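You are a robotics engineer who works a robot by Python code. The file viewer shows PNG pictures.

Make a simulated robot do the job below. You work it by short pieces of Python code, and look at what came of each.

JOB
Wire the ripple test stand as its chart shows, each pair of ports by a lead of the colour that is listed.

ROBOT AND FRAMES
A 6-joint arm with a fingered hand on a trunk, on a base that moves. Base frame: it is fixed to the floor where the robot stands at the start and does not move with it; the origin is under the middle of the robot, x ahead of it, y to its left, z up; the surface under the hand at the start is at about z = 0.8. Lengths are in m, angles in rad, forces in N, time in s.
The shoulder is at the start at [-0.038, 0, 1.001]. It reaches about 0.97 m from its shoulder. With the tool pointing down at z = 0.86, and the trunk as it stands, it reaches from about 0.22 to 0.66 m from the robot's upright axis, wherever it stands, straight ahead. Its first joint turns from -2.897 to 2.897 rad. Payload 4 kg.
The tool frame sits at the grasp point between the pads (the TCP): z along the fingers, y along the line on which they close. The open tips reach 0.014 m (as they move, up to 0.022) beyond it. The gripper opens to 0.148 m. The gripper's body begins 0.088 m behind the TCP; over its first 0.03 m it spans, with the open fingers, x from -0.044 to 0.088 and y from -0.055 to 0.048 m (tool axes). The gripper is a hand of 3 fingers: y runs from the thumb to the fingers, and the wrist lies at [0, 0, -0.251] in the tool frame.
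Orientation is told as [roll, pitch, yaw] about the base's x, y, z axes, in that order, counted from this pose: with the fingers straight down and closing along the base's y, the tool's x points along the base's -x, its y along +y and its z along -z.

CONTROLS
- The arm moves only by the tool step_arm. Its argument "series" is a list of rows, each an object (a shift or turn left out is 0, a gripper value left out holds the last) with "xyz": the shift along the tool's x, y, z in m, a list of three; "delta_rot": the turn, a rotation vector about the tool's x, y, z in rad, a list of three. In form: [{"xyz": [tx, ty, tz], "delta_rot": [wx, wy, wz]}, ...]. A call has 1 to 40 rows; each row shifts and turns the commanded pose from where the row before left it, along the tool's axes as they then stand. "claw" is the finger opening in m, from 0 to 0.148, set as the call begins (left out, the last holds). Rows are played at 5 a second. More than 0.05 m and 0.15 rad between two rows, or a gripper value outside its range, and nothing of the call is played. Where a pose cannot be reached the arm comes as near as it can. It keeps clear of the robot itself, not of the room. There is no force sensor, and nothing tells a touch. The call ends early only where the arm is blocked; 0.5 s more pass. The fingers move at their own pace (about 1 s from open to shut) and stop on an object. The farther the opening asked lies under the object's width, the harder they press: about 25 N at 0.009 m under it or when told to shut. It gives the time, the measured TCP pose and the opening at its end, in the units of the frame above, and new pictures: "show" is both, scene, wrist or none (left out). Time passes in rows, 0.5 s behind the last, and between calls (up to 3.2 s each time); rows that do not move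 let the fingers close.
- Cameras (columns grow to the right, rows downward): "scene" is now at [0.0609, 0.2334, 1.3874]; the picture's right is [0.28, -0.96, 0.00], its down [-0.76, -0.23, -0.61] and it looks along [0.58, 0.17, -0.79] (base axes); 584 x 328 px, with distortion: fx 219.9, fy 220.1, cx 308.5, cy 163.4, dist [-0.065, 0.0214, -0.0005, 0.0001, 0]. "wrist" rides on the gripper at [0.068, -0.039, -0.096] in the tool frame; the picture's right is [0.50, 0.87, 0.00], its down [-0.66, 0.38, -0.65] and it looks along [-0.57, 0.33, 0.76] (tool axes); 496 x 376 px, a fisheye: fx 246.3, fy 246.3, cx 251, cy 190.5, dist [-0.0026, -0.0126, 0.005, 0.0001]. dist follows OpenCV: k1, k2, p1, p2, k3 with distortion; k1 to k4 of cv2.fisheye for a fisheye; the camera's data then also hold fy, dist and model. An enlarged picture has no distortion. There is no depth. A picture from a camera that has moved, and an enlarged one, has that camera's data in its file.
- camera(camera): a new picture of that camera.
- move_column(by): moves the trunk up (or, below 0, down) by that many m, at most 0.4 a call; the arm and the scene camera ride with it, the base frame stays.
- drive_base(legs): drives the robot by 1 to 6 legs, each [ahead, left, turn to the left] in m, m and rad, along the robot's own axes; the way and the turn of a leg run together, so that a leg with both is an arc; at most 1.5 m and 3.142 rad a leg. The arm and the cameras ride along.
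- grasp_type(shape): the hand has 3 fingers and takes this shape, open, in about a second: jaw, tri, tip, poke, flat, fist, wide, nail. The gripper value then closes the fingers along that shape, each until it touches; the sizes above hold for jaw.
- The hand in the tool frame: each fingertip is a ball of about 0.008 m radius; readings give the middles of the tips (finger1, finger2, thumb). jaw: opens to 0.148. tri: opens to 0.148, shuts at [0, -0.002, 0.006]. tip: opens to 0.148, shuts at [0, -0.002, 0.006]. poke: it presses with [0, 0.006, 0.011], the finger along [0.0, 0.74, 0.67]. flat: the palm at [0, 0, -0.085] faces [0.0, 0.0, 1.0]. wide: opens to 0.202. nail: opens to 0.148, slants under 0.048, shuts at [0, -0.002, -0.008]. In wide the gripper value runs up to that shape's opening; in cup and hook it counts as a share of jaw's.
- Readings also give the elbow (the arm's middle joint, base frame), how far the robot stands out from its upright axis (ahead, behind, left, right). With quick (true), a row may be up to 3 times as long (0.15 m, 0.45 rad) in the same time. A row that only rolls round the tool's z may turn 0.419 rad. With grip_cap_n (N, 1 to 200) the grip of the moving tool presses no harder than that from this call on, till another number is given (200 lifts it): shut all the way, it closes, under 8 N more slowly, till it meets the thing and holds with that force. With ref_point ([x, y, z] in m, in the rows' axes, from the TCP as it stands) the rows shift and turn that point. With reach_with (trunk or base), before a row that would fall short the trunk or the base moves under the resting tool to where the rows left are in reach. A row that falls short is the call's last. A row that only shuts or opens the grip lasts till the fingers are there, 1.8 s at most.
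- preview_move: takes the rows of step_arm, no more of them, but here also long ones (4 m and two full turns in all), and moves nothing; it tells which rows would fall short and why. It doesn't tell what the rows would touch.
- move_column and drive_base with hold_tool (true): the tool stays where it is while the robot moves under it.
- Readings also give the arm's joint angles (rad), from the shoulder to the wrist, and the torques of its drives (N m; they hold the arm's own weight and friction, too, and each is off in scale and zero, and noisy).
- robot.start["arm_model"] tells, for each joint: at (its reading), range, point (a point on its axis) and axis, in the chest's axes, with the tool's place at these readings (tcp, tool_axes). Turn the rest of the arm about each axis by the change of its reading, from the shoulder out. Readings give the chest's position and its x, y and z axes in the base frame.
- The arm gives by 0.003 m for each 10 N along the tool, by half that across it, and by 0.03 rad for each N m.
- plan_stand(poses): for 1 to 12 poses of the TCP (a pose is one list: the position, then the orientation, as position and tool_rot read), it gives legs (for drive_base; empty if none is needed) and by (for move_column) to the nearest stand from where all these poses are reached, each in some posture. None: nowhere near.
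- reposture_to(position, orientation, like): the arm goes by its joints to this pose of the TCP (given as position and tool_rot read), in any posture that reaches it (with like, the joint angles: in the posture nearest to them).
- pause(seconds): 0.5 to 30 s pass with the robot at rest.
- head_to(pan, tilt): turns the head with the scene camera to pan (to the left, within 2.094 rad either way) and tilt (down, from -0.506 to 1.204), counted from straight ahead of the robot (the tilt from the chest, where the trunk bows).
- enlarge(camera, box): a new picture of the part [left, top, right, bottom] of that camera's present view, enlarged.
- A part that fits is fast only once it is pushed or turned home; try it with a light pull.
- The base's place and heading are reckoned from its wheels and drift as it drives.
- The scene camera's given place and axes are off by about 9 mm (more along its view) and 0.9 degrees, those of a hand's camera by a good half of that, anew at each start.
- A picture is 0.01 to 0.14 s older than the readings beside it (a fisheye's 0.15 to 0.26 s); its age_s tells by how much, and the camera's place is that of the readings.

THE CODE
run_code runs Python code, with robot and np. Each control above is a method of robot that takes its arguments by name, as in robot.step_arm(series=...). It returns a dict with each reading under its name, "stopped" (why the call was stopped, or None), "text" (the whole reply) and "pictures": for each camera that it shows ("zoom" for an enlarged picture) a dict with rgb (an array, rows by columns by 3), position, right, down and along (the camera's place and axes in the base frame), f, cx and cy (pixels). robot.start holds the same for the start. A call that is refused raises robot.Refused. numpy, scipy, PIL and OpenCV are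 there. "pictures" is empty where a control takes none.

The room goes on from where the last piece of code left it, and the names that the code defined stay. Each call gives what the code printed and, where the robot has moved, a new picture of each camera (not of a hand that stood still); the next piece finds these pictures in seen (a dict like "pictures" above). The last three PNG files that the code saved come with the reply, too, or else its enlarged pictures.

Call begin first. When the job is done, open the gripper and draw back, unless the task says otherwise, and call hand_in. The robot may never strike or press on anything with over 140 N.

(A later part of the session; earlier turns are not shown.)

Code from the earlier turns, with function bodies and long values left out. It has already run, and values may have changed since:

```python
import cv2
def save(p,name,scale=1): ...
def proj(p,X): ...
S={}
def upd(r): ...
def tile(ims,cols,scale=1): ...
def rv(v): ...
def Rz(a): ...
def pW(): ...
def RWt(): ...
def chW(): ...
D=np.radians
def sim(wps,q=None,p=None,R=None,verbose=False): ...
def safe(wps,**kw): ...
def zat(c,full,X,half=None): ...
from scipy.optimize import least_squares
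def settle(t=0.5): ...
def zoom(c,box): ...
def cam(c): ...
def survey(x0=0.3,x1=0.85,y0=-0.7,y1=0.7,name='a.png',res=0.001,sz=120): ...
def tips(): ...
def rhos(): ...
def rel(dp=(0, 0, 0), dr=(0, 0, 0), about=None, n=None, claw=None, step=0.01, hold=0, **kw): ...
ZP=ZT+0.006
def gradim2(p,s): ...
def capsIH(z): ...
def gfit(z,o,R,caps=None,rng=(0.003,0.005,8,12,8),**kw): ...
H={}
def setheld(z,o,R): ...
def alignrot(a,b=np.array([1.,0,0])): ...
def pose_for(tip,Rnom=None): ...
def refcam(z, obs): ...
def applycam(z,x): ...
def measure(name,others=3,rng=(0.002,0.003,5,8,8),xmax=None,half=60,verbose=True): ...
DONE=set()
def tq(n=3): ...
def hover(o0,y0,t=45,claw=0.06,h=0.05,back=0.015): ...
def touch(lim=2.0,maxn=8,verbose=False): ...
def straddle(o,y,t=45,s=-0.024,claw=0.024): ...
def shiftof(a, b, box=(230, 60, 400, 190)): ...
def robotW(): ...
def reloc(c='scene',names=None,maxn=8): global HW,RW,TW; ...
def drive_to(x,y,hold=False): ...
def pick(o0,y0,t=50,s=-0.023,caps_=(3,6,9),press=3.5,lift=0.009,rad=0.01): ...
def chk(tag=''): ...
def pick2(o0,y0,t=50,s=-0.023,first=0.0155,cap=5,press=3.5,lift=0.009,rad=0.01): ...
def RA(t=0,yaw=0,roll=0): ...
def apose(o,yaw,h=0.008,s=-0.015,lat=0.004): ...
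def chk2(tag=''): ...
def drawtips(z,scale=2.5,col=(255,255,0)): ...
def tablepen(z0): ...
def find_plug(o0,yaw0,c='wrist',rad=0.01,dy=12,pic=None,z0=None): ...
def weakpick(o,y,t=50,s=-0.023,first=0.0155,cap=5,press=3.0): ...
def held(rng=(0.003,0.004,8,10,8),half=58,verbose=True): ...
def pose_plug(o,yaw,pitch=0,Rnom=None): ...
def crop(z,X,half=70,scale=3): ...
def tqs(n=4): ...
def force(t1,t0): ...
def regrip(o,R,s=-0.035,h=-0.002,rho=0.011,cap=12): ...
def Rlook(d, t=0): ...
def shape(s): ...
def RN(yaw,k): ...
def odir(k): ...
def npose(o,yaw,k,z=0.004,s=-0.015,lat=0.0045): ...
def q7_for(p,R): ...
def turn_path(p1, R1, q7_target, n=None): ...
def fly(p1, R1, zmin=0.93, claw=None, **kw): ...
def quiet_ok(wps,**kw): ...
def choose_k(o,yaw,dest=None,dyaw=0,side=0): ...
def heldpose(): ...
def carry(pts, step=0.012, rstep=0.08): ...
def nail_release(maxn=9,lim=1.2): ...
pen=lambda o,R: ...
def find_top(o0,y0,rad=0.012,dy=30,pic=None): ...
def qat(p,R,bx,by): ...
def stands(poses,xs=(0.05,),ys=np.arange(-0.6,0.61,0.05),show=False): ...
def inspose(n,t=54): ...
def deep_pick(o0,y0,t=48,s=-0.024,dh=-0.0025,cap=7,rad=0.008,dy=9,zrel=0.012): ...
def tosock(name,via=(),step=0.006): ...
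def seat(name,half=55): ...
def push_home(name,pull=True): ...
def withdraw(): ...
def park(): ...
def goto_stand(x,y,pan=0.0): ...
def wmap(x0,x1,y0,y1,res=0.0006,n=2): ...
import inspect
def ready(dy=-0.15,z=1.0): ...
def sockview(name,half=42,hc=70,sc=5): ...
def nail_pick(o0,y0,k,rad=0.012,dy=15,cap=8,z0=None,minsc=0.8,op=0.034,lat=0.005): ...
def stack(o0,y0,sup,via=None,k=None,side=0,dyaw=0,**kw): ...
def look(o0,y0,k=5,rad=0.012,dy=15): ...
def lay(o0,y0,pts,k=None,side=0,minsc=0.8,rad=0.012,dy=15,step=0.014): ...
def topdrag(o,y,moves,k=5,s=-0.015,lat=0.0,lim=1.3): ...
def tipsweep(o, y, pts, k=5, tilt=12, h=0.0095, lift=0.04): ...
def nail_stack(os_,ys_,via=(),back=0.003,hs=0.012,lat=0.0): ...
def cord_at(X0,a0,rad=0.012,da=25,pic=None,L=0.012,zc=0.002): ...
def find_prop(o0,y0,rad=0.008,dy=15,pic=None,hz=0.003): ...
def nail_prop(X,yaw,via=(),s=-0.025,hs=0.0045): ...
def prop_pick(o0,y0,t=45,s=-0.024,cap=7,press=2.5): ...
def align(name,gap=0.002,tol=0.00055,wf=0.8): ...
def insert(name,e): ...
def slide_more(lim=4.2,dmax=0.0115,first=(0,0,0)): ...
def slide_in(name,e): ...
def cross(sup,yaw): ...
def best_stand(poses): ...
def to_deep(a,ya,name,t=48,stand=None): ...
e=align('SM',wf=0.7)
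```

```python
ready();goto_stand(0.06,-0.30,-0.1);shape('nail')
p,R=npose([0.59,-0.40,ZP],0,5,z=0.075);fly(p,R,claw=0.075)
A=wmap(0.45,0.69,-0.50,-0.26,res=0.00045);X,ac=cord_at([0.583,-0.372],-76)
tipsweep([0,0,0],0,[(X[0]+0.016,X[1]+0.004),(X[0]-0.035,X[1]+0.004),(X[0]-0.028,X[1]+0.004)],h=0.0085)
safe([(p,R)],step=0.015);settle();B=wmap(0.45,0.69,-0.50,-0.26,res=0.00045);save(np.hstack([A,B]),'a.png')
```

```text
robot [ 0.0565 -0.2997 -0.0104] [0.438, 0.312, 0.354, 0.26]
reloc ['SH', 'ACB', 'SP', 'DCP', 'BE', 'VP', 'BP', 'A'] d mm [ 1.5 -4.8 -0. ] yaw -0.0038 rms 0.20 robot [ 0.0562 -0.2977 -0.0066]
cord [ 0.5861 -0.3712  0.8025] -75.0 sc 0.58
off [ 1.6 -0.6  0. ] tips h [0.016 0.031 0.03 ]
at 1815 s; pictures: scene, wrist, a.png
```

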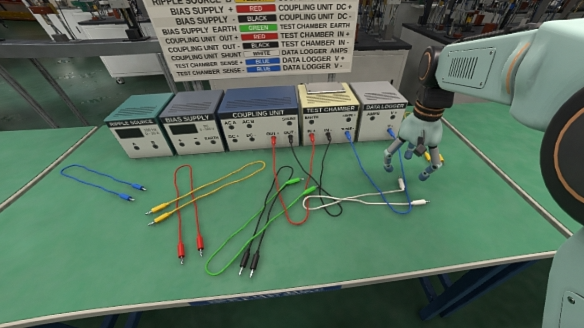

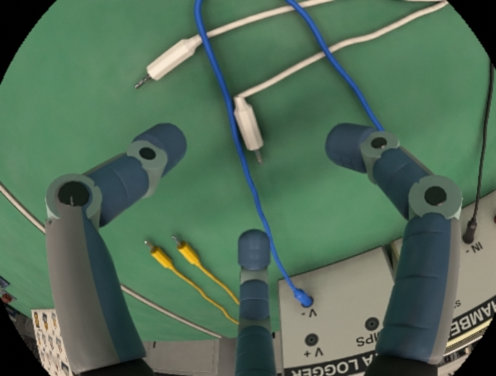

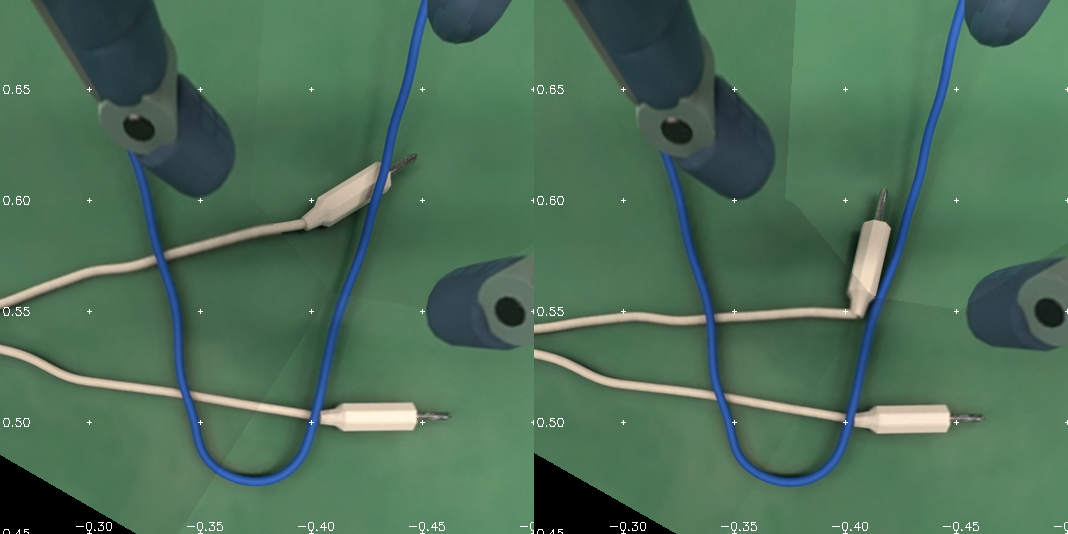

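```python
def RNP(yaw,k,pit): return Rz(D(yaw))@rv([0,-D(pit),0])@RN(0,k)
def hwps(pts,start,k,Ho):
    o0,y0,p0=np.array(start[0],float),start[1],start[2];wps=[]
    for pt in pts:
        x,y,z,yw=pt[:4];pi=pt[4] if len(pt)>4 else 0
        n=max(1,int(np.ceil(max(abs(yw-y0),abs(pi-p0))/15)));o1=np.array([x,y,ZP+z])
        for i in range(1,n+1):
            Rn=RNP(y0+(yw-y0)*i/n,k,p0+(pi-p0)*i/n);wps.append((o0+(o1-o0)*i/n-Rn@Ho,Rn))
        o0,y0,p0=o1,yw,pi
    return wps
def hcheck(o,yaw,k,pts):
    p,R=npose([o[0],o[1],ZP],yaw,k);q,e=q7_for(p,R);Ho=R.T@(np.array([o[0],o[1],ZP])-p)
    ok,Q=sim(hwps(pts,([o[0],o[1],ZP],yaw,0),k,Ho),q=q,p=p,R=R,verbose=True);print('q6 min',Q[:,5].min().round(2),'q7',Q[:,6].min().round(2),Q[:,6].max().round(2));return ok
def hcarry(pts,step=0.016,rstep=0.07):
    o0=pW()+RWt()@H['o'];wps=hwps(pts,(o0,S['yawu'],S.get('pit',0)),H['k'],H['o'])
    safe(wps,step=step,rstep=rstep);S['yawu']=pts[-1][3];S['pit']=pts[-1][4] if len(pts[-1])>4 else 0;settle()
    lat=np.sort(tips()@odir(H['k'])[0]);gap=lat[2]-lat[:2].mean();print('at',np.round(heldpose()[0]-[0,0,ZP],3),'o',S['o'],'gap %.4f'%gap)
    if gap<0.0195: raise RuntimeError('lost the plug')
def trunk(up):
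    if S.get('up',False)==up: return
    rw=robotW();z=max(pW()[2],0.99 if up else 1.19)
    if up: ready()
    else: fly([rw[0]+0.40,rw[1]-0.15,1.19],RA(0,-20),zmin=0.95,claw=0.06)
    upd(robot.move_column(by=0.2 if up else -0.2));settle();S['up']=up;print('chest',chW()[0])
trunk(True);goto_stand(0.06,-0.14,0.0)
P1=[(0.50,-0.445,0.012,-88),(0.44,-0.44,0.012,-105),(0.395,-0.38,0.015,-115),(0.39,-0.32,0.06,-115),(0.42,-0.2,0.24,-60,20),(0.47,0.0,0.33,0,40),(0.50,0.2,0.36,40,45),(0.50,0.27,0.48,45,60),(0.50,0.15,0.66,30,70),(0.50,0.05,0.74,20,70)]
P2=[(0.55,-0.3,0.74,-10,70),(0.64,-0.5,0.72,-20,70),(0.6,-0.5,0.6,-20,65),(0.42,-0.48,0.36,-20,40),(0.5,-0.5,0.24,-20,25),(0.67,-0.50,0.02,-15,0)]
for k in (5,4,3): print(k,hcheck([0.502,-0.447],-88,k,P1+P2))
```

```text
chest [-0.0083 -0.2967  1.0818]
robot [ 0.0553 -0.1395 -0.0046] [0.442, 0.301, 0.343, 0.26]
reloc ['ACB', 'SH', 'DCP', 'BE', 'BP', 'SP', 'A', 'VP'] d mm [ 0.3 -0.2  0. ] yaw -0.0021 rms 0.15 robot [ 0.0553 -0.1408 -0.0025]
sim ok False res 0.0033 margins [ 1.8628  0.6133 -0.0732  2.0164  0.4201  1.3569] jump 0.65 qend [ 0.5282  1.4462  0.     -0.0383  0.0831  1.5871 -0.782 ]
q6 min 0.28 q7 -1.65 0.99
5 False
sim ok False res 0.001 margins [1.8839 0.7219 0.1508 2.0309 0.5349 0.3321] jump 0.46 qend [ 0.5162  1.3376  0.      0.1857  0.0826  1.4722 -1.8269]
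q6 min 0.28 q7 -2.67 -0.05
4 False
sim ok False res 0.0041 margins [ 1.8626  0.6925  0.0917  2.0162  0.5043 -0.7378] jump 0.49 qend [ 0.5283  1.367   0.      0.1266  0.0838  1.5028 -2.8837]
q6 min 0.28 q7 -3.74 -1.1
3 False
at 1828 s; pictures: scene, wrist, 3732_zoom.png, 3733_zoom.png, 3734_zoom.png
```

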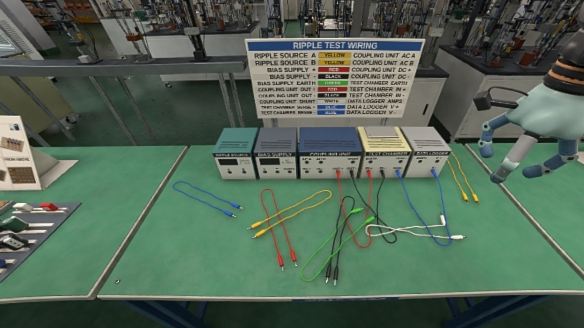

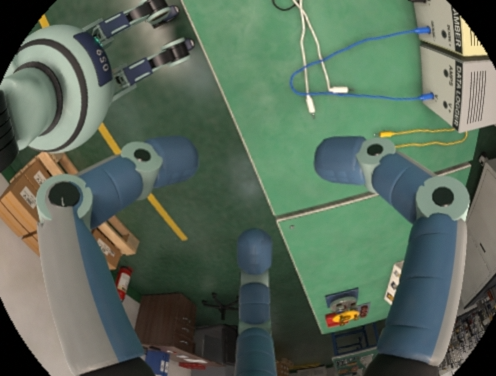

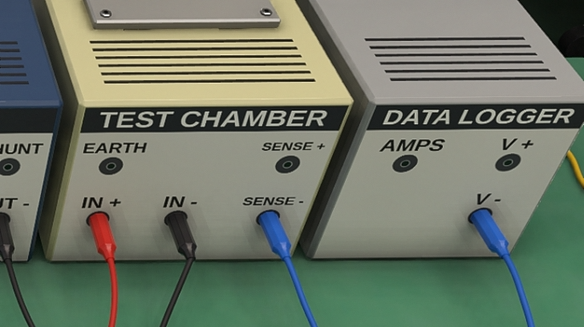

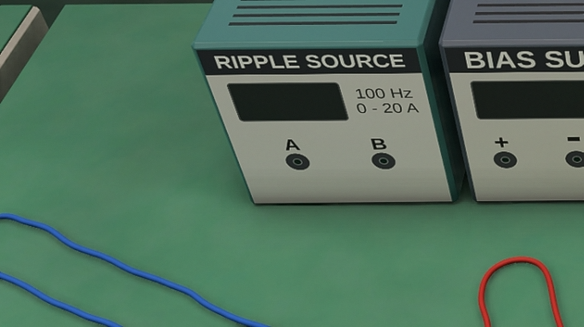

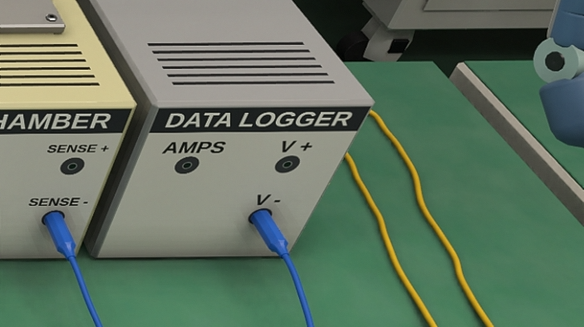

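```python
src=inspect.getsource(nail_pick).replace("lat=0.005):","lat=0.005,s=-0.015):").replace("lat=lat)","lat=lat,s=s)").replace("H['k']=k","H['k']=k;S['pit']=0;S['yawu']=y+360*round((y0-y)/360)")
exec(src);NPSRC=src
assert hcheck([0.502,-0.447],-88,5,P1)
o,y=nail_pick([0.502,-0.447,ZP],-88,5,s=-0.012)
hcarry(P1[:4],step=0.008);A=zoom('scene',[300,180,500,292])['rgb']
hcarry(P1[4:6],step=0.012);B=zoom('scene',[280,160,500,284])['rgb'];save(np.hstack([A,B]),'a.png')
```

```text
sim ok True res 0.0 margins [2.1093 1.1286 0.3364 2.0666 1.1815 2.0086] jump 0.15 qend [-0.569  -0.3374  0.      1.3706 -0.3384  0.7632 -0.287 ]
q6 min 0.28 q7 -0.57 0.99
found [ 0.5026 -0.444   0.8065] -88.7 {'sc': np.float64(1.8), 'dz': np.float64(0.3), 'pitch': np.float64(0.2)}
touch z -0.0010 o 0.0135 gap 0.0214 [0.0134 0.0139 0.0139]
at [ 0.389 -0.32   0.06 ] o 0.0138 gap 0.0208
at [0.469 0.001 0.328] o 0.0138 gap 0.0212
at 1861 s; pictures: scene, wrist, a.png
```

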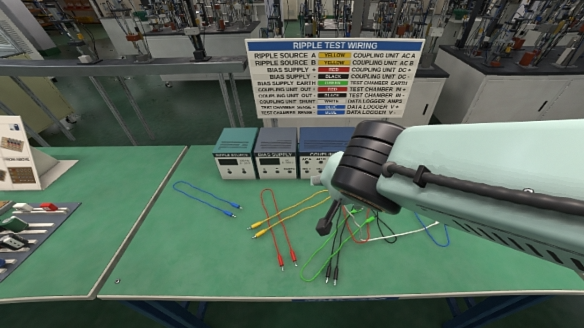

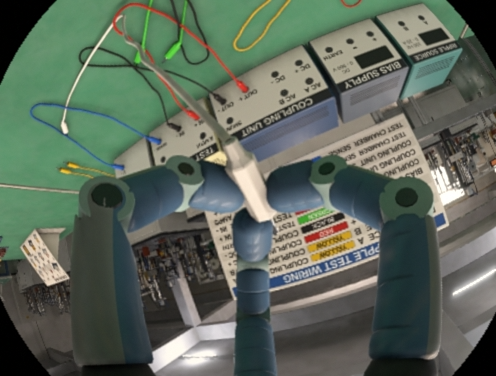

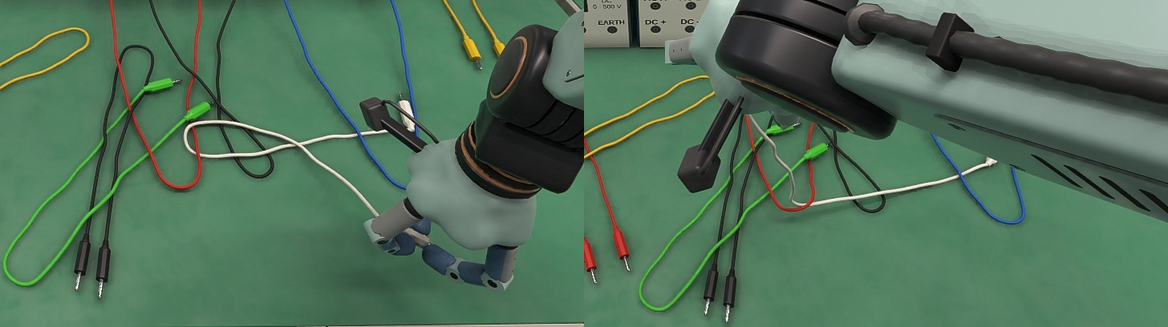

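```python
def wlook(X,half=90):
    w=cam('wrist');return zat('wrist',w,np.array(X,float),half)['rgb']
ims=[]
for pts in ([(0.49,0.12,0.35,25,45)],[P1[6]],[P1[7]]):
    hcarry(pts,step=0.008);ims.append(wlook([0.53,-0.15,0.84],80))
save(tile(ims,3),'a.png')
```

```text
at [0.49  0.119 0.347] o 0.0136 gap 0.0219
at [0.5   0.199 0.362] o 0.0133 gap 0.0218
at [0.499 0.269 0.477] o 0.0135 gap 0.0201
at 1873 s; pictures: scene, wrist, a.png
```

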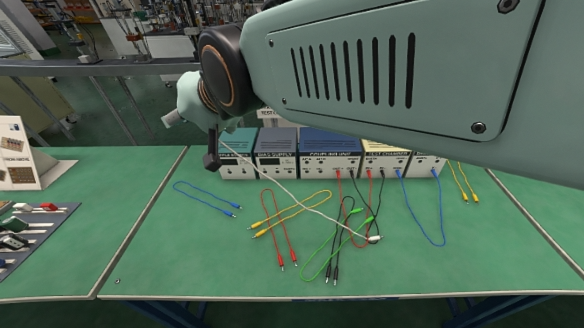

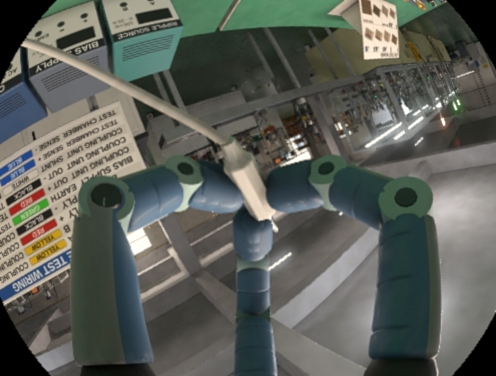

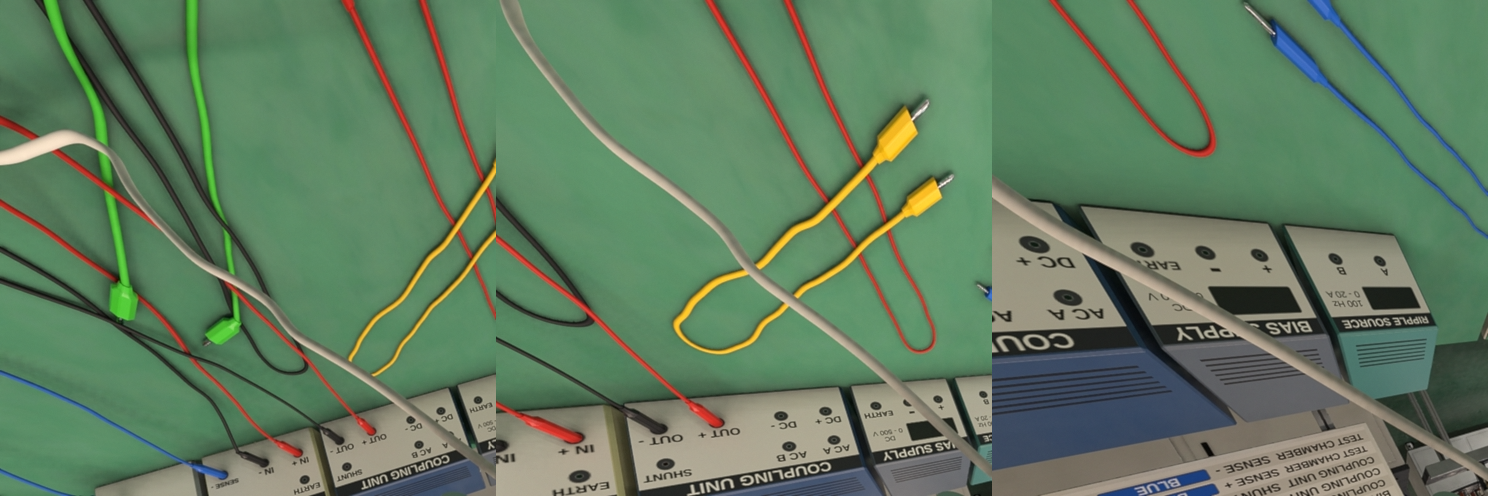

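```python
save(zoom('scene',[310,195,430,262])['rgb'],'a.png',1.3);print(S['o'],rhos())
```

```text
0.0135 [0.0128 0.0126 0.0137]
at 1873 s; pictures: a.png
```

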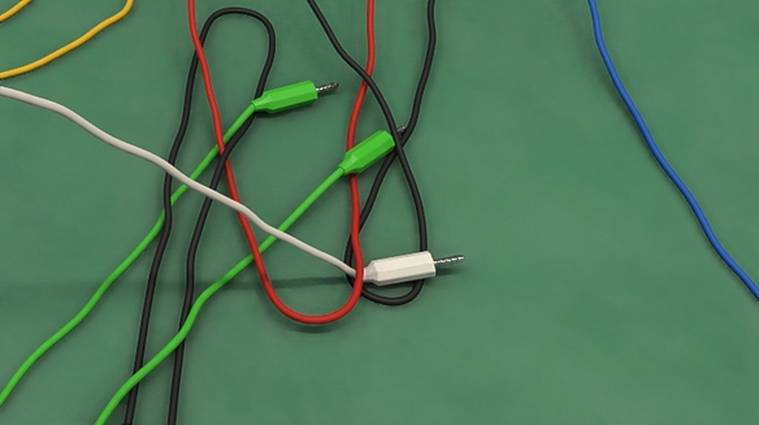

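```python
ims=[]
for pts in ([(0.50,0.22,0.56,40,65)],[P1[8]],[(0.50,0.03,0.74,20,70)]):
    hcarry(pts,step=0.007);settle(1);ims.append(zoom('scene',[270,170,430,260])['rgb'])
save(tile(ims,3),'a.png')
```

```text
at [0.499 0.219 0.56 ] o 0.0134 gap 0.0201
at [0.5  0.15 0.66] o 0.014 gap 0.0201
at [0.5   0.031 0.738] o 0.013 gap 0.0195
at 1891 s; pictures: scene, wrist, a.png
```

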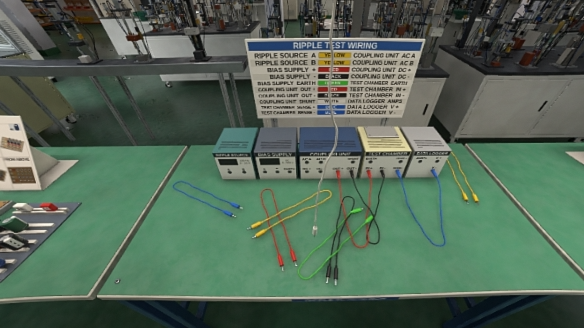

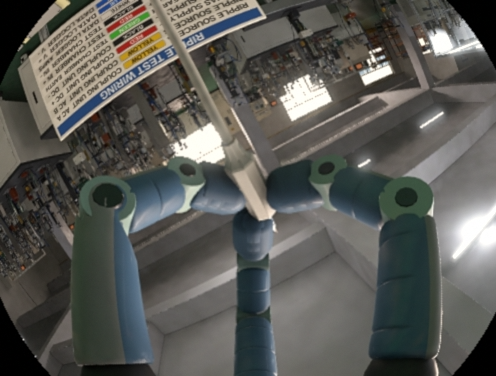

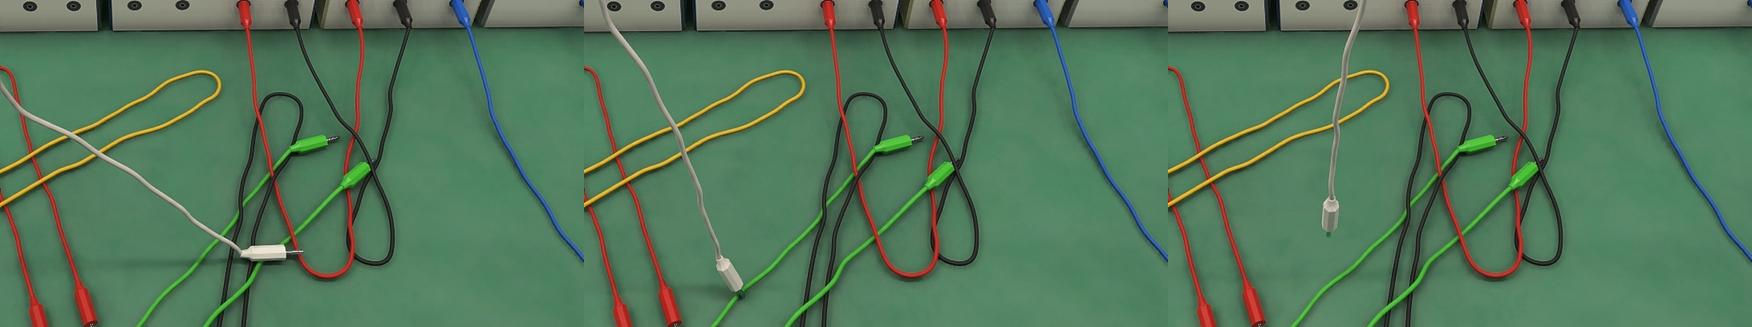

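```python
def hcarry(pts,step=0.016,rstep=0.07):
    o0=pW()+RWt()@H['o'];wps=hwps(pts,(o0,S['yawu'],S.get('pit',0)),H['k'],H['o'])
    safe(wps,step=step,rstep=rstep);S['yawu']=pts[-1][3];S['pit']=pts[-1][4] if len(pts[-1])>4 else 0;settle()
    lat=np.sort(tips()@odir(H['k'])[0]);gap=lat[2]-lat[:2].mean();print('at',np.round(heldpose()[0]-[0,0,ZP],3),'o',S['o'],'gap %.4f'%gap)
    if gap<0.017: raise RuntimeError('lost the plug')
print([n for n in ('unproj','ray','hit','pix2w','onplane') if n in globals()])
def px2w(p,uv,z):
    f=lambda X:proj(p,np.array([X[0],X[1],z]))[0]-uv
    return least_squares(f,[0.6,robotW()[1]]).x
print(px2w(cam('scene'),np.array([315,231]),0.885))
hcarry([(0.50,-0.14,0.76,0,80)],step=0.01)
drive_to(0.06,-0.38);settle(1);reloc('scene')
hcarry([(0.60,-0.375,0.735,0,80),(0.70,-0.375,0.715,0,85)],step=0.008);settle(2)
save(zoom('scene',[290,150,450,240])['rgb'],'a.png',1.3)
```

```text
['onplane']
[0.4909 0.0469]
at [ 0.499 -0.141  0.76 ] o 0.013 gap 0.0197
robot [ 0.0639 -0.3772 -0.0055] [0.452, 0.301, 0.335, 0.26]
reloc ['SH', 'SP', 'ACB', 'VP', 'DCP', 'BE', 'BP', 'A'] d mm [ 2.  -4.8  0.1] yaw -0.0047 rms 0.20 robot [ 0.0635 -0.3759 -0.0008]
at [ 0.7   -0.375  0.716] o 0.0136 gap 0.0219
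at 1911 s; pictures: scene, wrist, a.png
```

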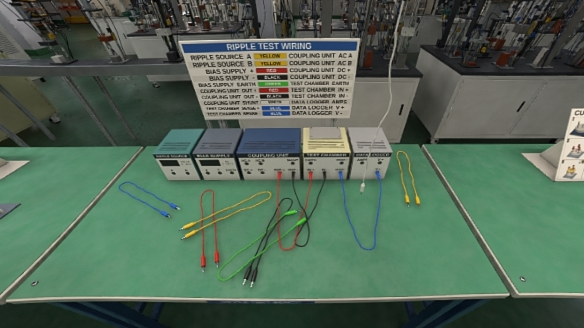

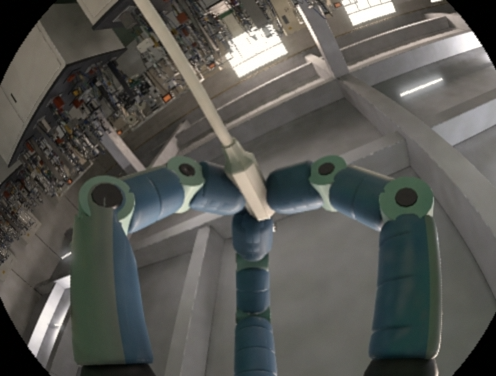

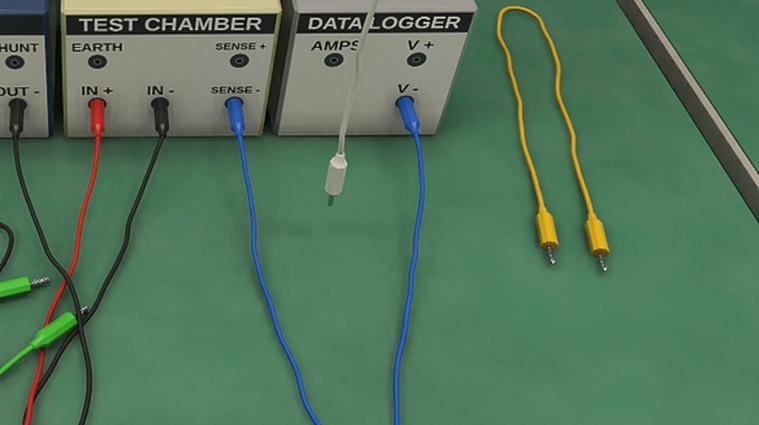

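```python
ims=[];box=[320,160,440,228]
hcarry([(0.715,-0.378,0.695,0,85)],step=0.004);settle(2);ims.append(zoom('scene',box)['rgb'])
hcarry([(0.715,-0.378,0.678,0,85)],step=0.004);settle(1);ims.append(zoom('scene',box)['rgb'])
hcarry([(0.66,-0.375,0.665,0,85),(0.60,-0.37,0.63,0,80)],step=0.006);ims.append(zoom('scene',box)['rgb'])
save(tile(ims,3),'a.png')
```

```text
at [ 0.716 -0.378  0.695] o 0.0138 gap 0.0215
at [ 0.714 -0.378  0.676] o 0.0139 gap 0.0206
at [ 0.6   -0.369  0.63 ] o 0.0136 gap 0.0200
at 1926 s; pictures: scene, wrist, a.png
```

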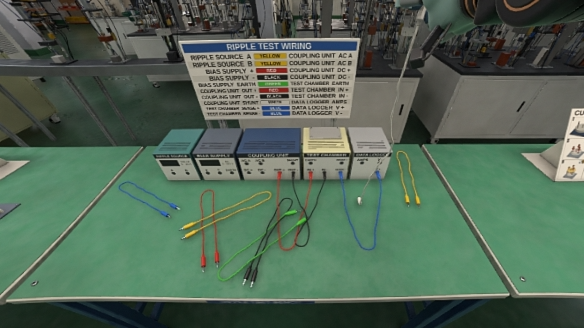

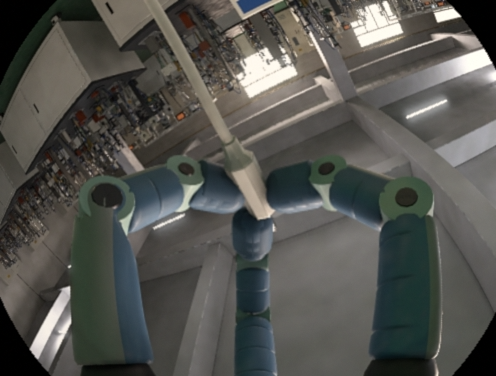

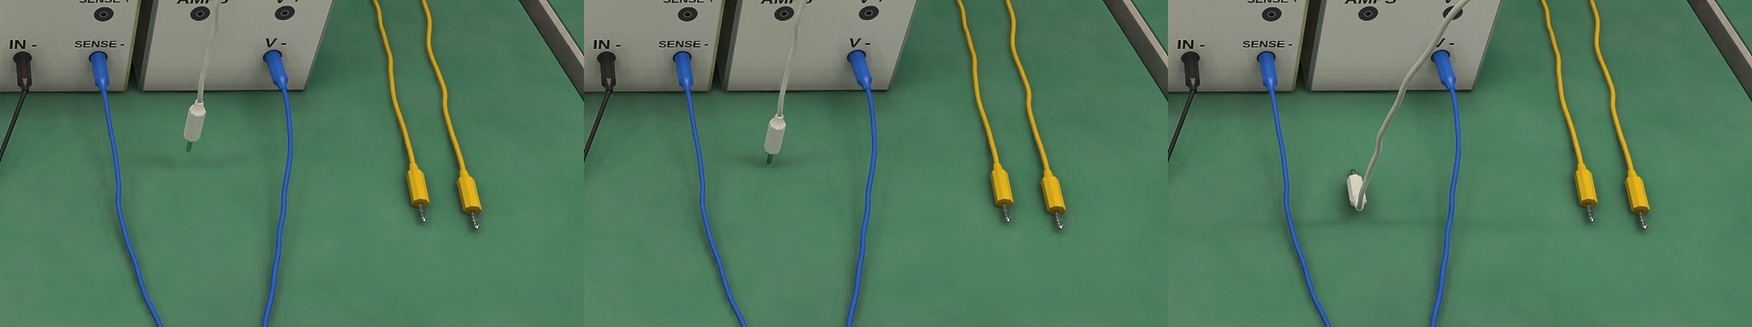

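```python
ims=[];box=[280,160,460,300]
hcarry([(0.46,-0.365,0.56,0,70),(0.37,-0.36,0.45,0,55),(0.35,-0.35,0.37,0,45)],step=0.01);ims.append(zoom('scene',box)['rgb'])
hcarry([(0.42,-0.32,0.29,5,30),(0.52,-0.29,0.2,8,18)],step=0.01);ims.append(zoom('scene',box)['rgb'])
hcarry([(0.62,-0.265,0.1,8,6),(0.675,-0.255,0.03,8,0)],step=0.01);ims.append(zoom('scene',box)['rgb'])
save(tile(ims,3),'a.png')
```

```text
at [ 0.35  -0.348  0.37 ] o 0.0132 gap 0.0200
at [ 0.519 -0.291  0.199] o 0.0131 gap 0.0199
at [ 0.674 -0.256  0.03 ] o 0.0135 gap 0.0194
at 1947 s; pictures: scene, wrist, a.png
```

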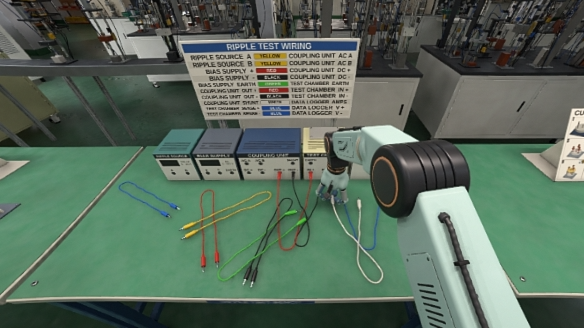

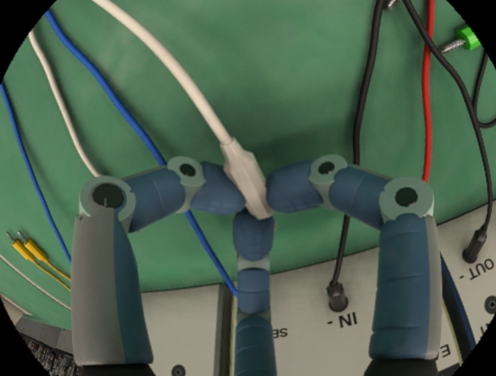

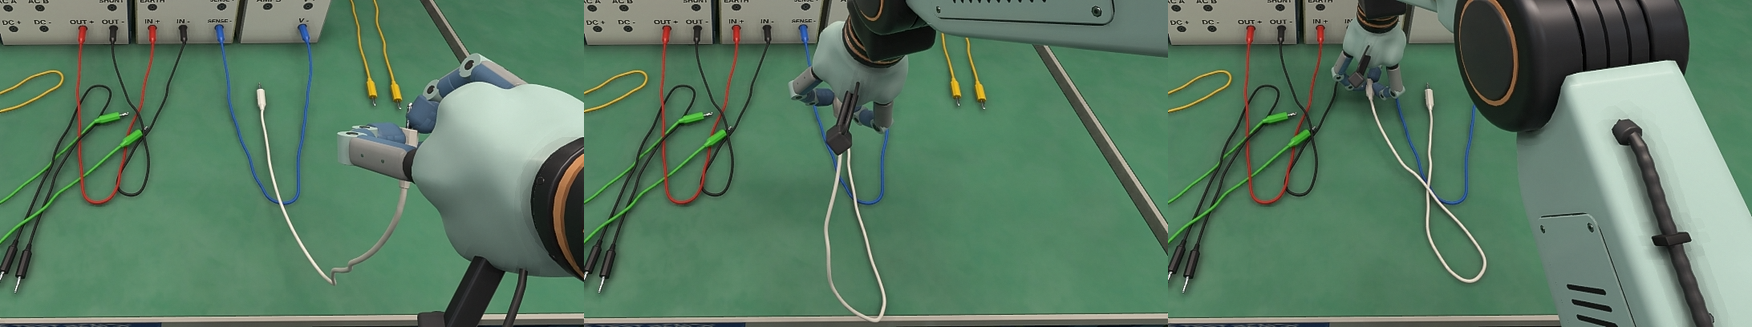

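```python
hcarry([(0.675,-0.28,0.06,5),(0.675,-0.47,0.06,-10),(0.67,-0.49,0.03,-10),(0.67,-0.49,0.006,-10)],step=0.012)
o,y=nail_release();ow2,yw2,inf=find_plug(o,y,rad=0.025,dy=30);print(ow2,yw2,inf);A=S['ov']
SUP=look([0.685,-0.365],0,rad=0.025,dy=21);B=S['ov']
save(np.hstack([A,B,cv2.resize(zoom('scene',[300,160,460,300])['rgb'],(584,496))]),'a.png',0.8)
```

```text
at [ 0.668 -0.491  0.006] o 0.0134 gap 0.0196
set down [ 0.6681 -0.4902  0.8086] -9.8
[ 0.6637 -0.4895  0.8065] -17.390118636866763 {'sc': np.float64(1.92), 'dz': np.float64(-0.0), 'pitch': np.float64(0.2)}
look [ 0.671  -0.3604  0.8065] -6.0 {'sc': np.float64(1.69), 'dz': np.float64(-0.9), 'pitch': np.float64(0.3)}
at 1966 s; pictures: scene, wrist, a.png
```

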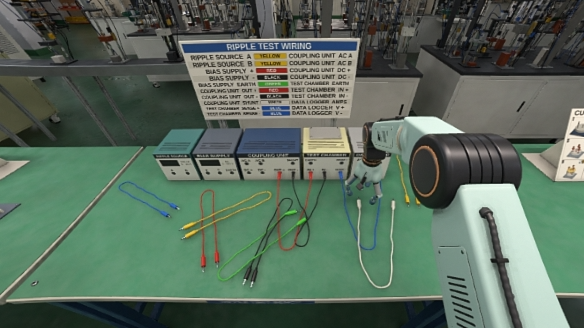

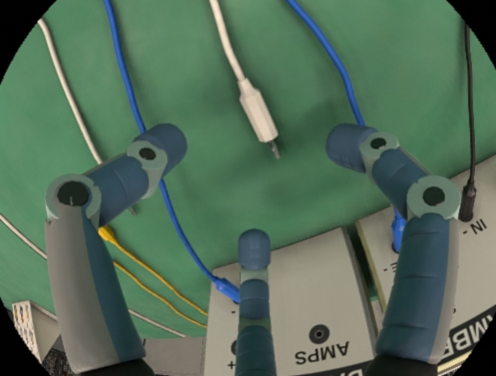

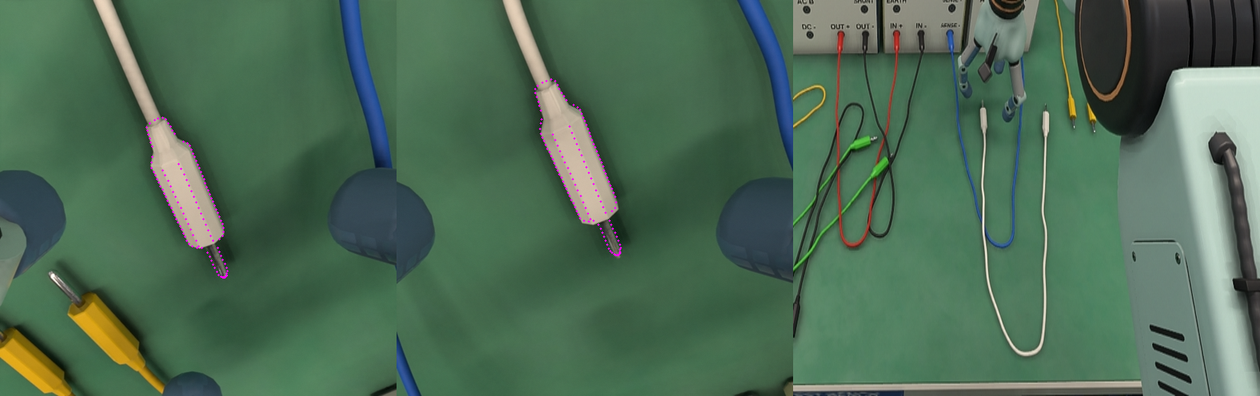

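```python
o,y=nail_pick(ow2,yw2,5)
a,ya=nail_stack(*SUP,via=[(o[0],o[1],0.045,y),(0.668,-0.38,0.045,-3),(0.668,-0.345,0.03,0)])
```

```text
found [ 0.6627 -0.4905  0.8065] -17.6 {'sc': np.float64(1.78), 'dz': np.float64(-0.0), 'pitch': np.float64(0.2)}
touch z -0.0012 o 0.0139 gap 0.0226 [0.0154 0.0123 0.0138]
carried [ 0.6667 -0.3595  0.8255] o 0.0136 gap 0.0227
stack at [ 0.6676 -0.36    0.8179] -6.4 target [ 0.6681 -0.3601  0.8065]
top [ 0.667  -0.3529  0.8187] [-3.5 -0.3  9.8] sc 1.49
at 2005 s; pictures: scene, wrist, a.png
```

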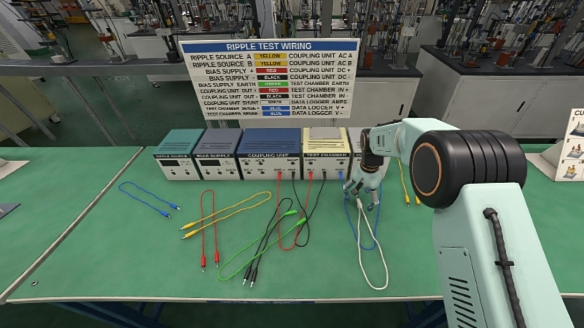

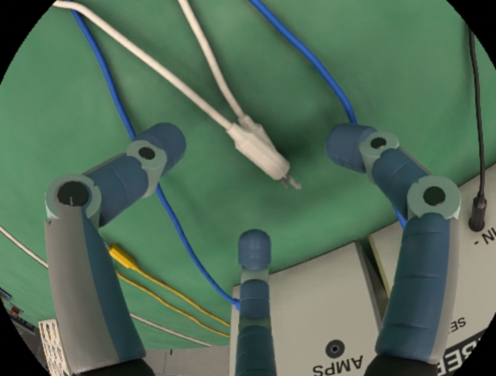

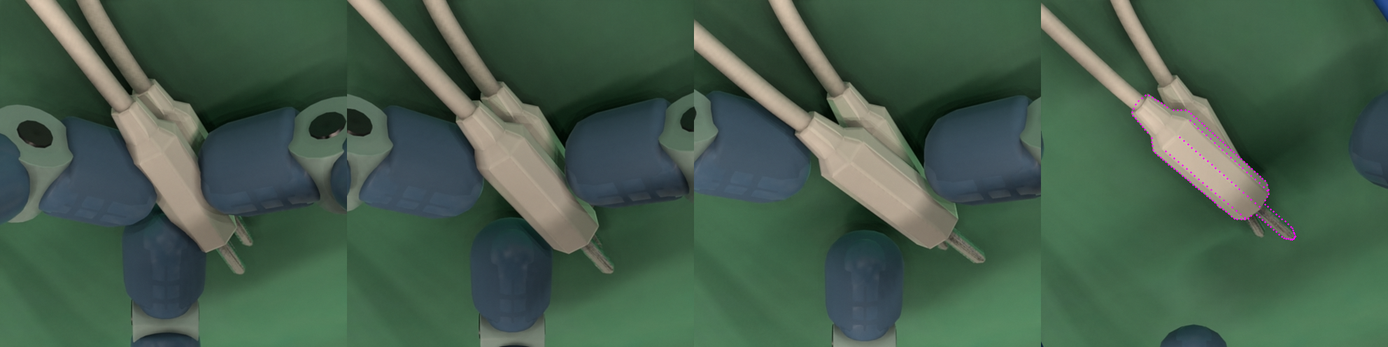

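```python
rel([-0.04,0,0.07],step=0.02);trunk(False);rel([0.04,0,-0.2],step=0.04)
to_deep(a,ya,'SH')
sc=deep_pick(a,ya,dh=-0.004)
```

```text
chest [ 0.019  -0.3753  0.8821]
[[1.24, 0.06, 0.1], [1.11, -0.05, 0.0], [1.07, 0.0, 0.05], [1.02, 0.06, 0.15]]
robot [ 0.0577  0.1027 -0.0028] [0.534, 0.312, 0.335, 0.26]
reloc ['BP', 'BE', 'ACB', 'A', 'DCP', 'SH', 'SP'] d mm [-1.2  0.3 -0.1] yaw -0.0058 rms 0.18 robot [0.0587 0.0983 0.003 ]
top [ 0.6671 -0.3537  0.8185] [-1.4 -0.3  9.7] sc 1.63
around z 0.8233 tiph [0.0308 0.0145 0.0138] rho [0.0157 0.0145 0.0156] tz [0.0054 0.0048 0.0049] o 0.0203 tq [-19.47, -6.13] -0.07 tilt 48.0
closed z 0.8231 tiph [0.0302 0.0142 0.0143] rho [0.0139 0.0138 0.0147] tz [0.0041 0.0039 0.0044] o 0.0188 tq [-18.88, -5.55] -0.2 tilt 48.0
held [ 0.6668 -0.3531  0.828 ] [ 2.3 10.2 10.3] sc 1.64 side s,y,h [-24.9 -11.4  -4.5 -25.4  11.8  -4.4] top [-14.6   0.3  13. ] o 0.0177
at 2046 s; pictures: scene, wrist, a.png
```

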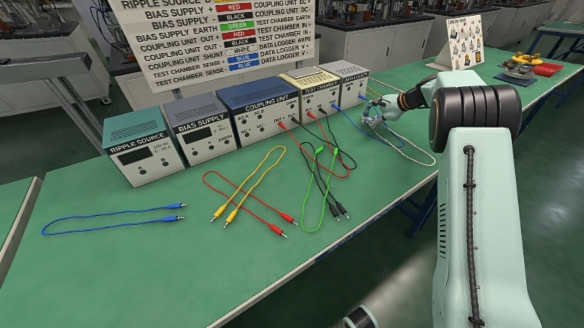

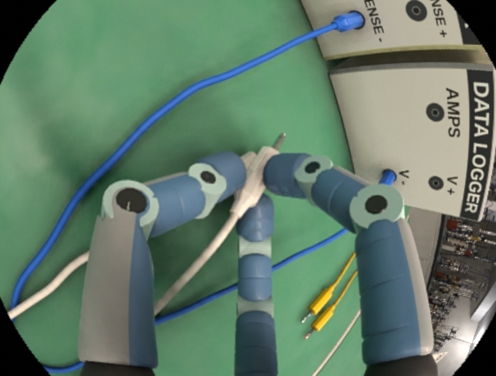

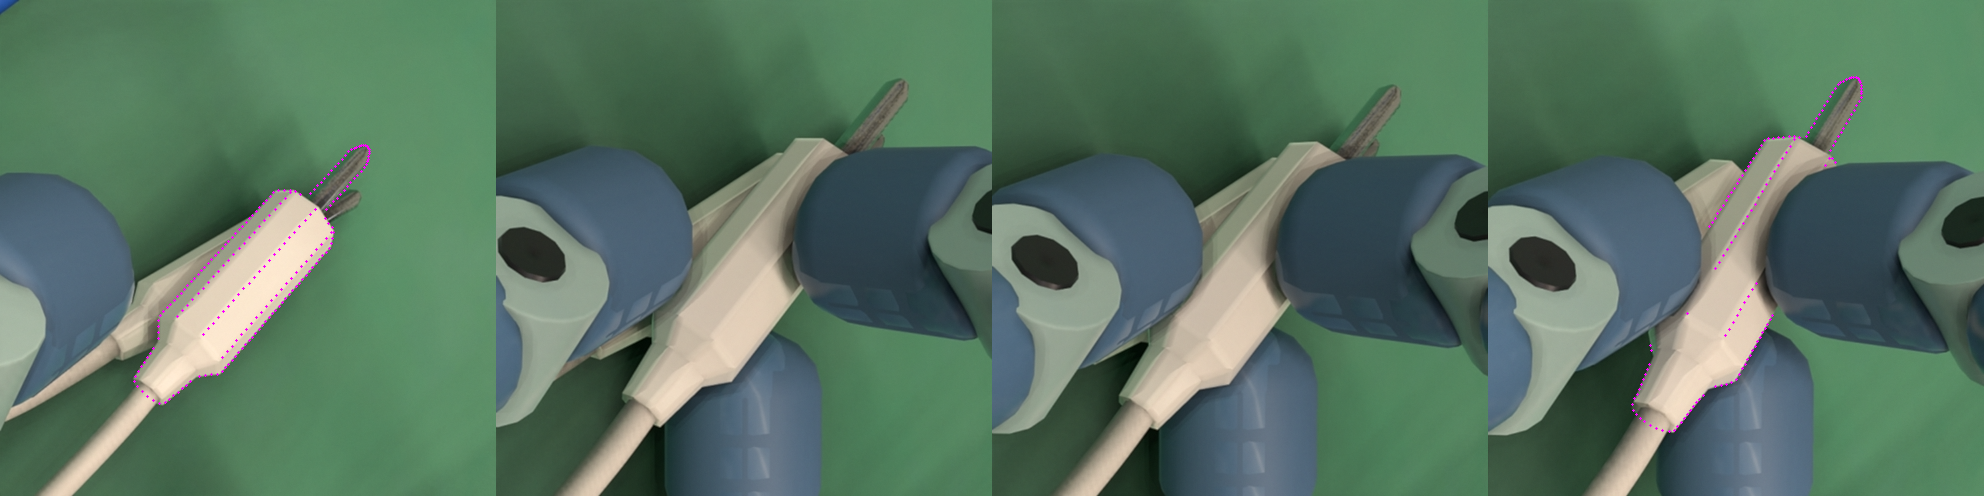

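```python
tosock('SH',via=[(0.68,-0.35,0.868,8),(0.70,-0.25,0.895,4),(0.715,-0.125,0.898,0)])
e=align('SH',wf=0.7);save(np.hstack([sockview('SH'),cv2.resize(S['ov'],(700,700))]),'a.png',0.7)
```

```text
held [ 0.6805 -0.3495  0.869 ] [ 1.6 -0.1  7.3] sc 1.61 side s,y,h [-25.2 -11.7  -3.7 -25.7  11.9  -4.1] top [-14.8   0.3  13.2] o 0.0179
held [ 0.6992 -0.2503  0.8937] [2.2 0.9 3.6] sc 1.54 side s,y,h [-25.7 -11.   -4.6 -25.6  11.8  -4.5] top [-14.9   0.4  13. ] o 0.0179
held [ 0.7161 -0.1242  0.8983] [ 2.6  0.6 -0.7] sc 1.62 side s,y,h [-25.8 -11.   -4.  -25.6  13.4  -5.4] top [-14.5   0.7  12.9] o 0.0173
held [ 0.739  -0.1097  0.8979] [ 2.6 -1.  -0.2] sc 1.62 side s,y,h [-25.6 -11.2  -4.1 -25.4  13.2  -5.5] top [-14.9   0.8  12.2] o 0.0177
e[-12.4   1.6   3.4] p[-5.8 -5.7] r147 df3.0 py[-1.  0.] | e[-2.7  1.1  1.6] p[-0.6 -0.5] r147 df1.8 py[1. 1.] | e[-1.7  1.7  2.7] p[0.6 1.3] r148 df3.4 py[-1.  3.] 9
at 2070 s; pictures: scene, wrist, a.png
```

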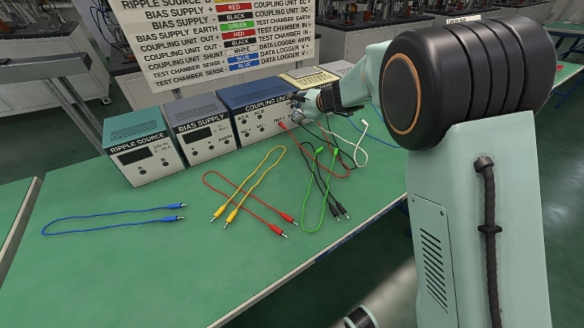

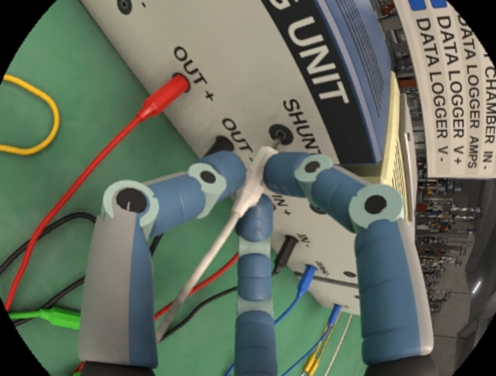

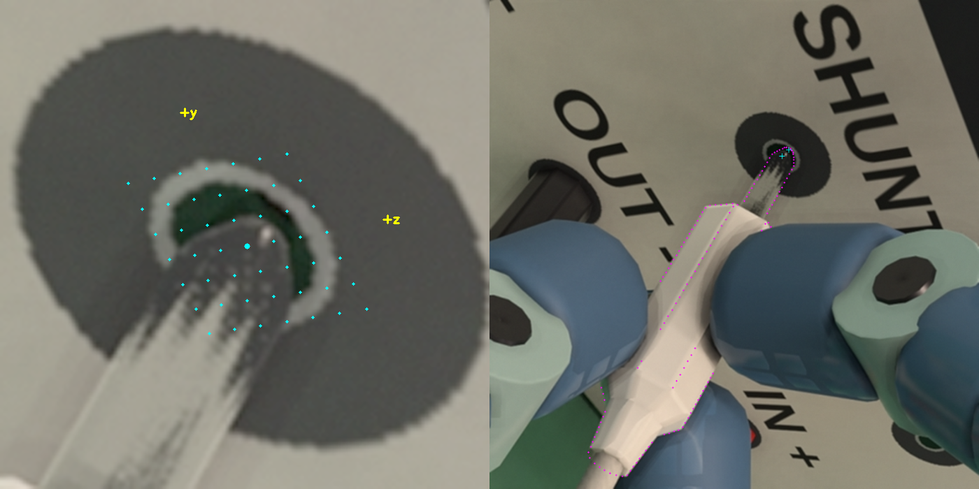

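```python
insert('SH',e);print(DONE)
```

```text
-0.4 [ 0.7 -0.3 -0.1] | 0.3 [-0.2 -0.1  0.4] | 3.0 [-0.   0.1  0.4] | 3.8 [ 0.2 -0.2  0.5] | 5.9 [ 1.5 -0.3  0.4] | 6.9 [ 1.9 -0.5  0.4] | 7.8 [ 3.5 -0.4  0.6] | 10.7 [1.9 0.2 0.7] | 12.5 [1.5 0.3 1.2] | 0.0182
SH gap mm 6.7 lat [-0. -0.] rpy [ 3.4 -1.1  1.3] sc 1.42 disc True
regrip [-1.6 -1.6 -0.8] 0.0091 [0.0105 0.0112 0.0119] [[-26.6, -0.4, 11.2], [-34.9, -10.5, -1.7], [-35.3, 9.8, -3.1]]
push [(2.1, 9.1), (3.9, 9.6), (6.8, 8.0), (8.5, 7.9), (8.9, 11.0), (9.3, 13.1)]
pull [(7.8, 5.9), (8.1, 2.1), (8.2, -0.2), (6.8, -3.7)]
SH gap mm -0.1 lat [-0.  -0.1] rpy [-0.9 -0.3  0.6] sc 1.70 disc True
{'IM', 'SH', 'SM', 'OM', 'VM', 'IP', 'OP'}
at 2114 s; pictures: scene, wrist, a.png
```

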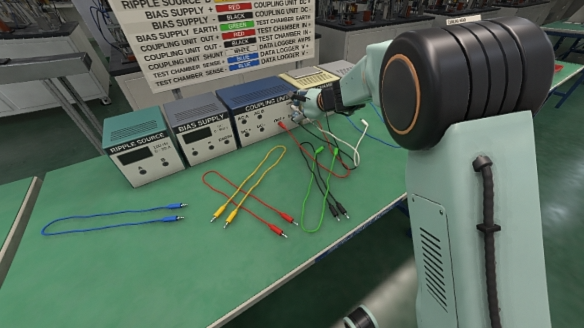

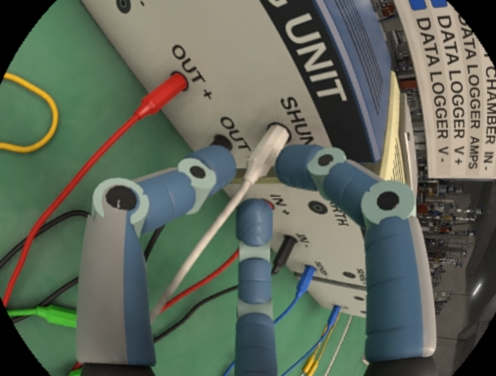

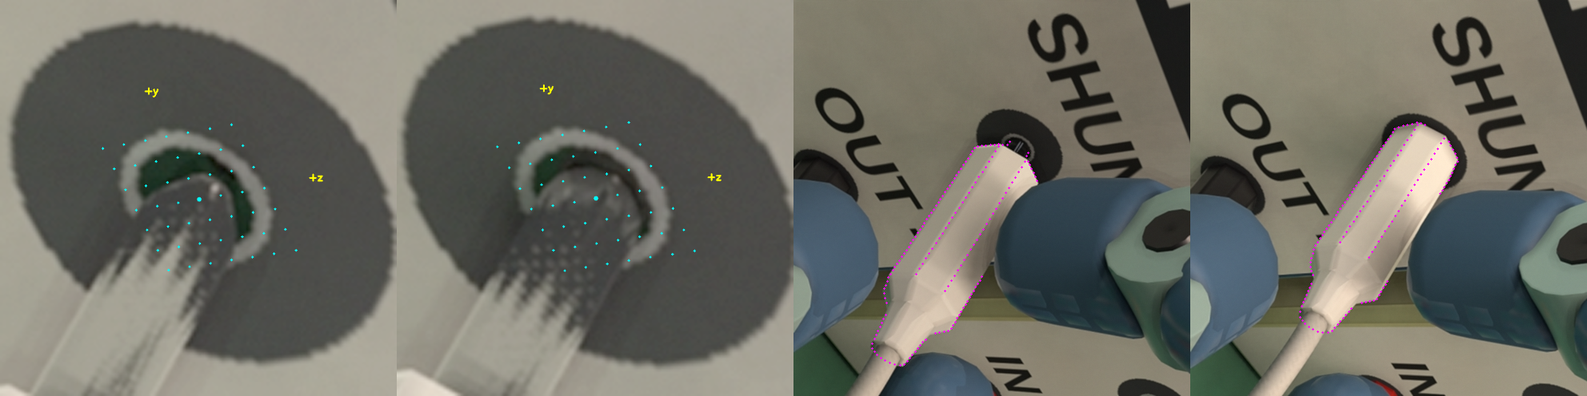

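```python
withdraw();ready();goto_stand(0.06,-0.38,-0.2);park();survey(0.33,0.88,-0.68,0.1,res=0.0009)
```

```text
robot [ 0.0625 -0.3825 -0.    ] [0.432, 0.312, 0.363, 0.26]
reloc ['TE', 'SP', 'VP', 'ACA', 'DCP', 'BM', 'BP', 'A'] d mm [ 2.8 -7.7 -0. ] yaw -0.0071 rms 0.22 robot [ 0.0623 -0.38    0.0071]
at 2129 s; pictures: scene, wrist, a.png
```

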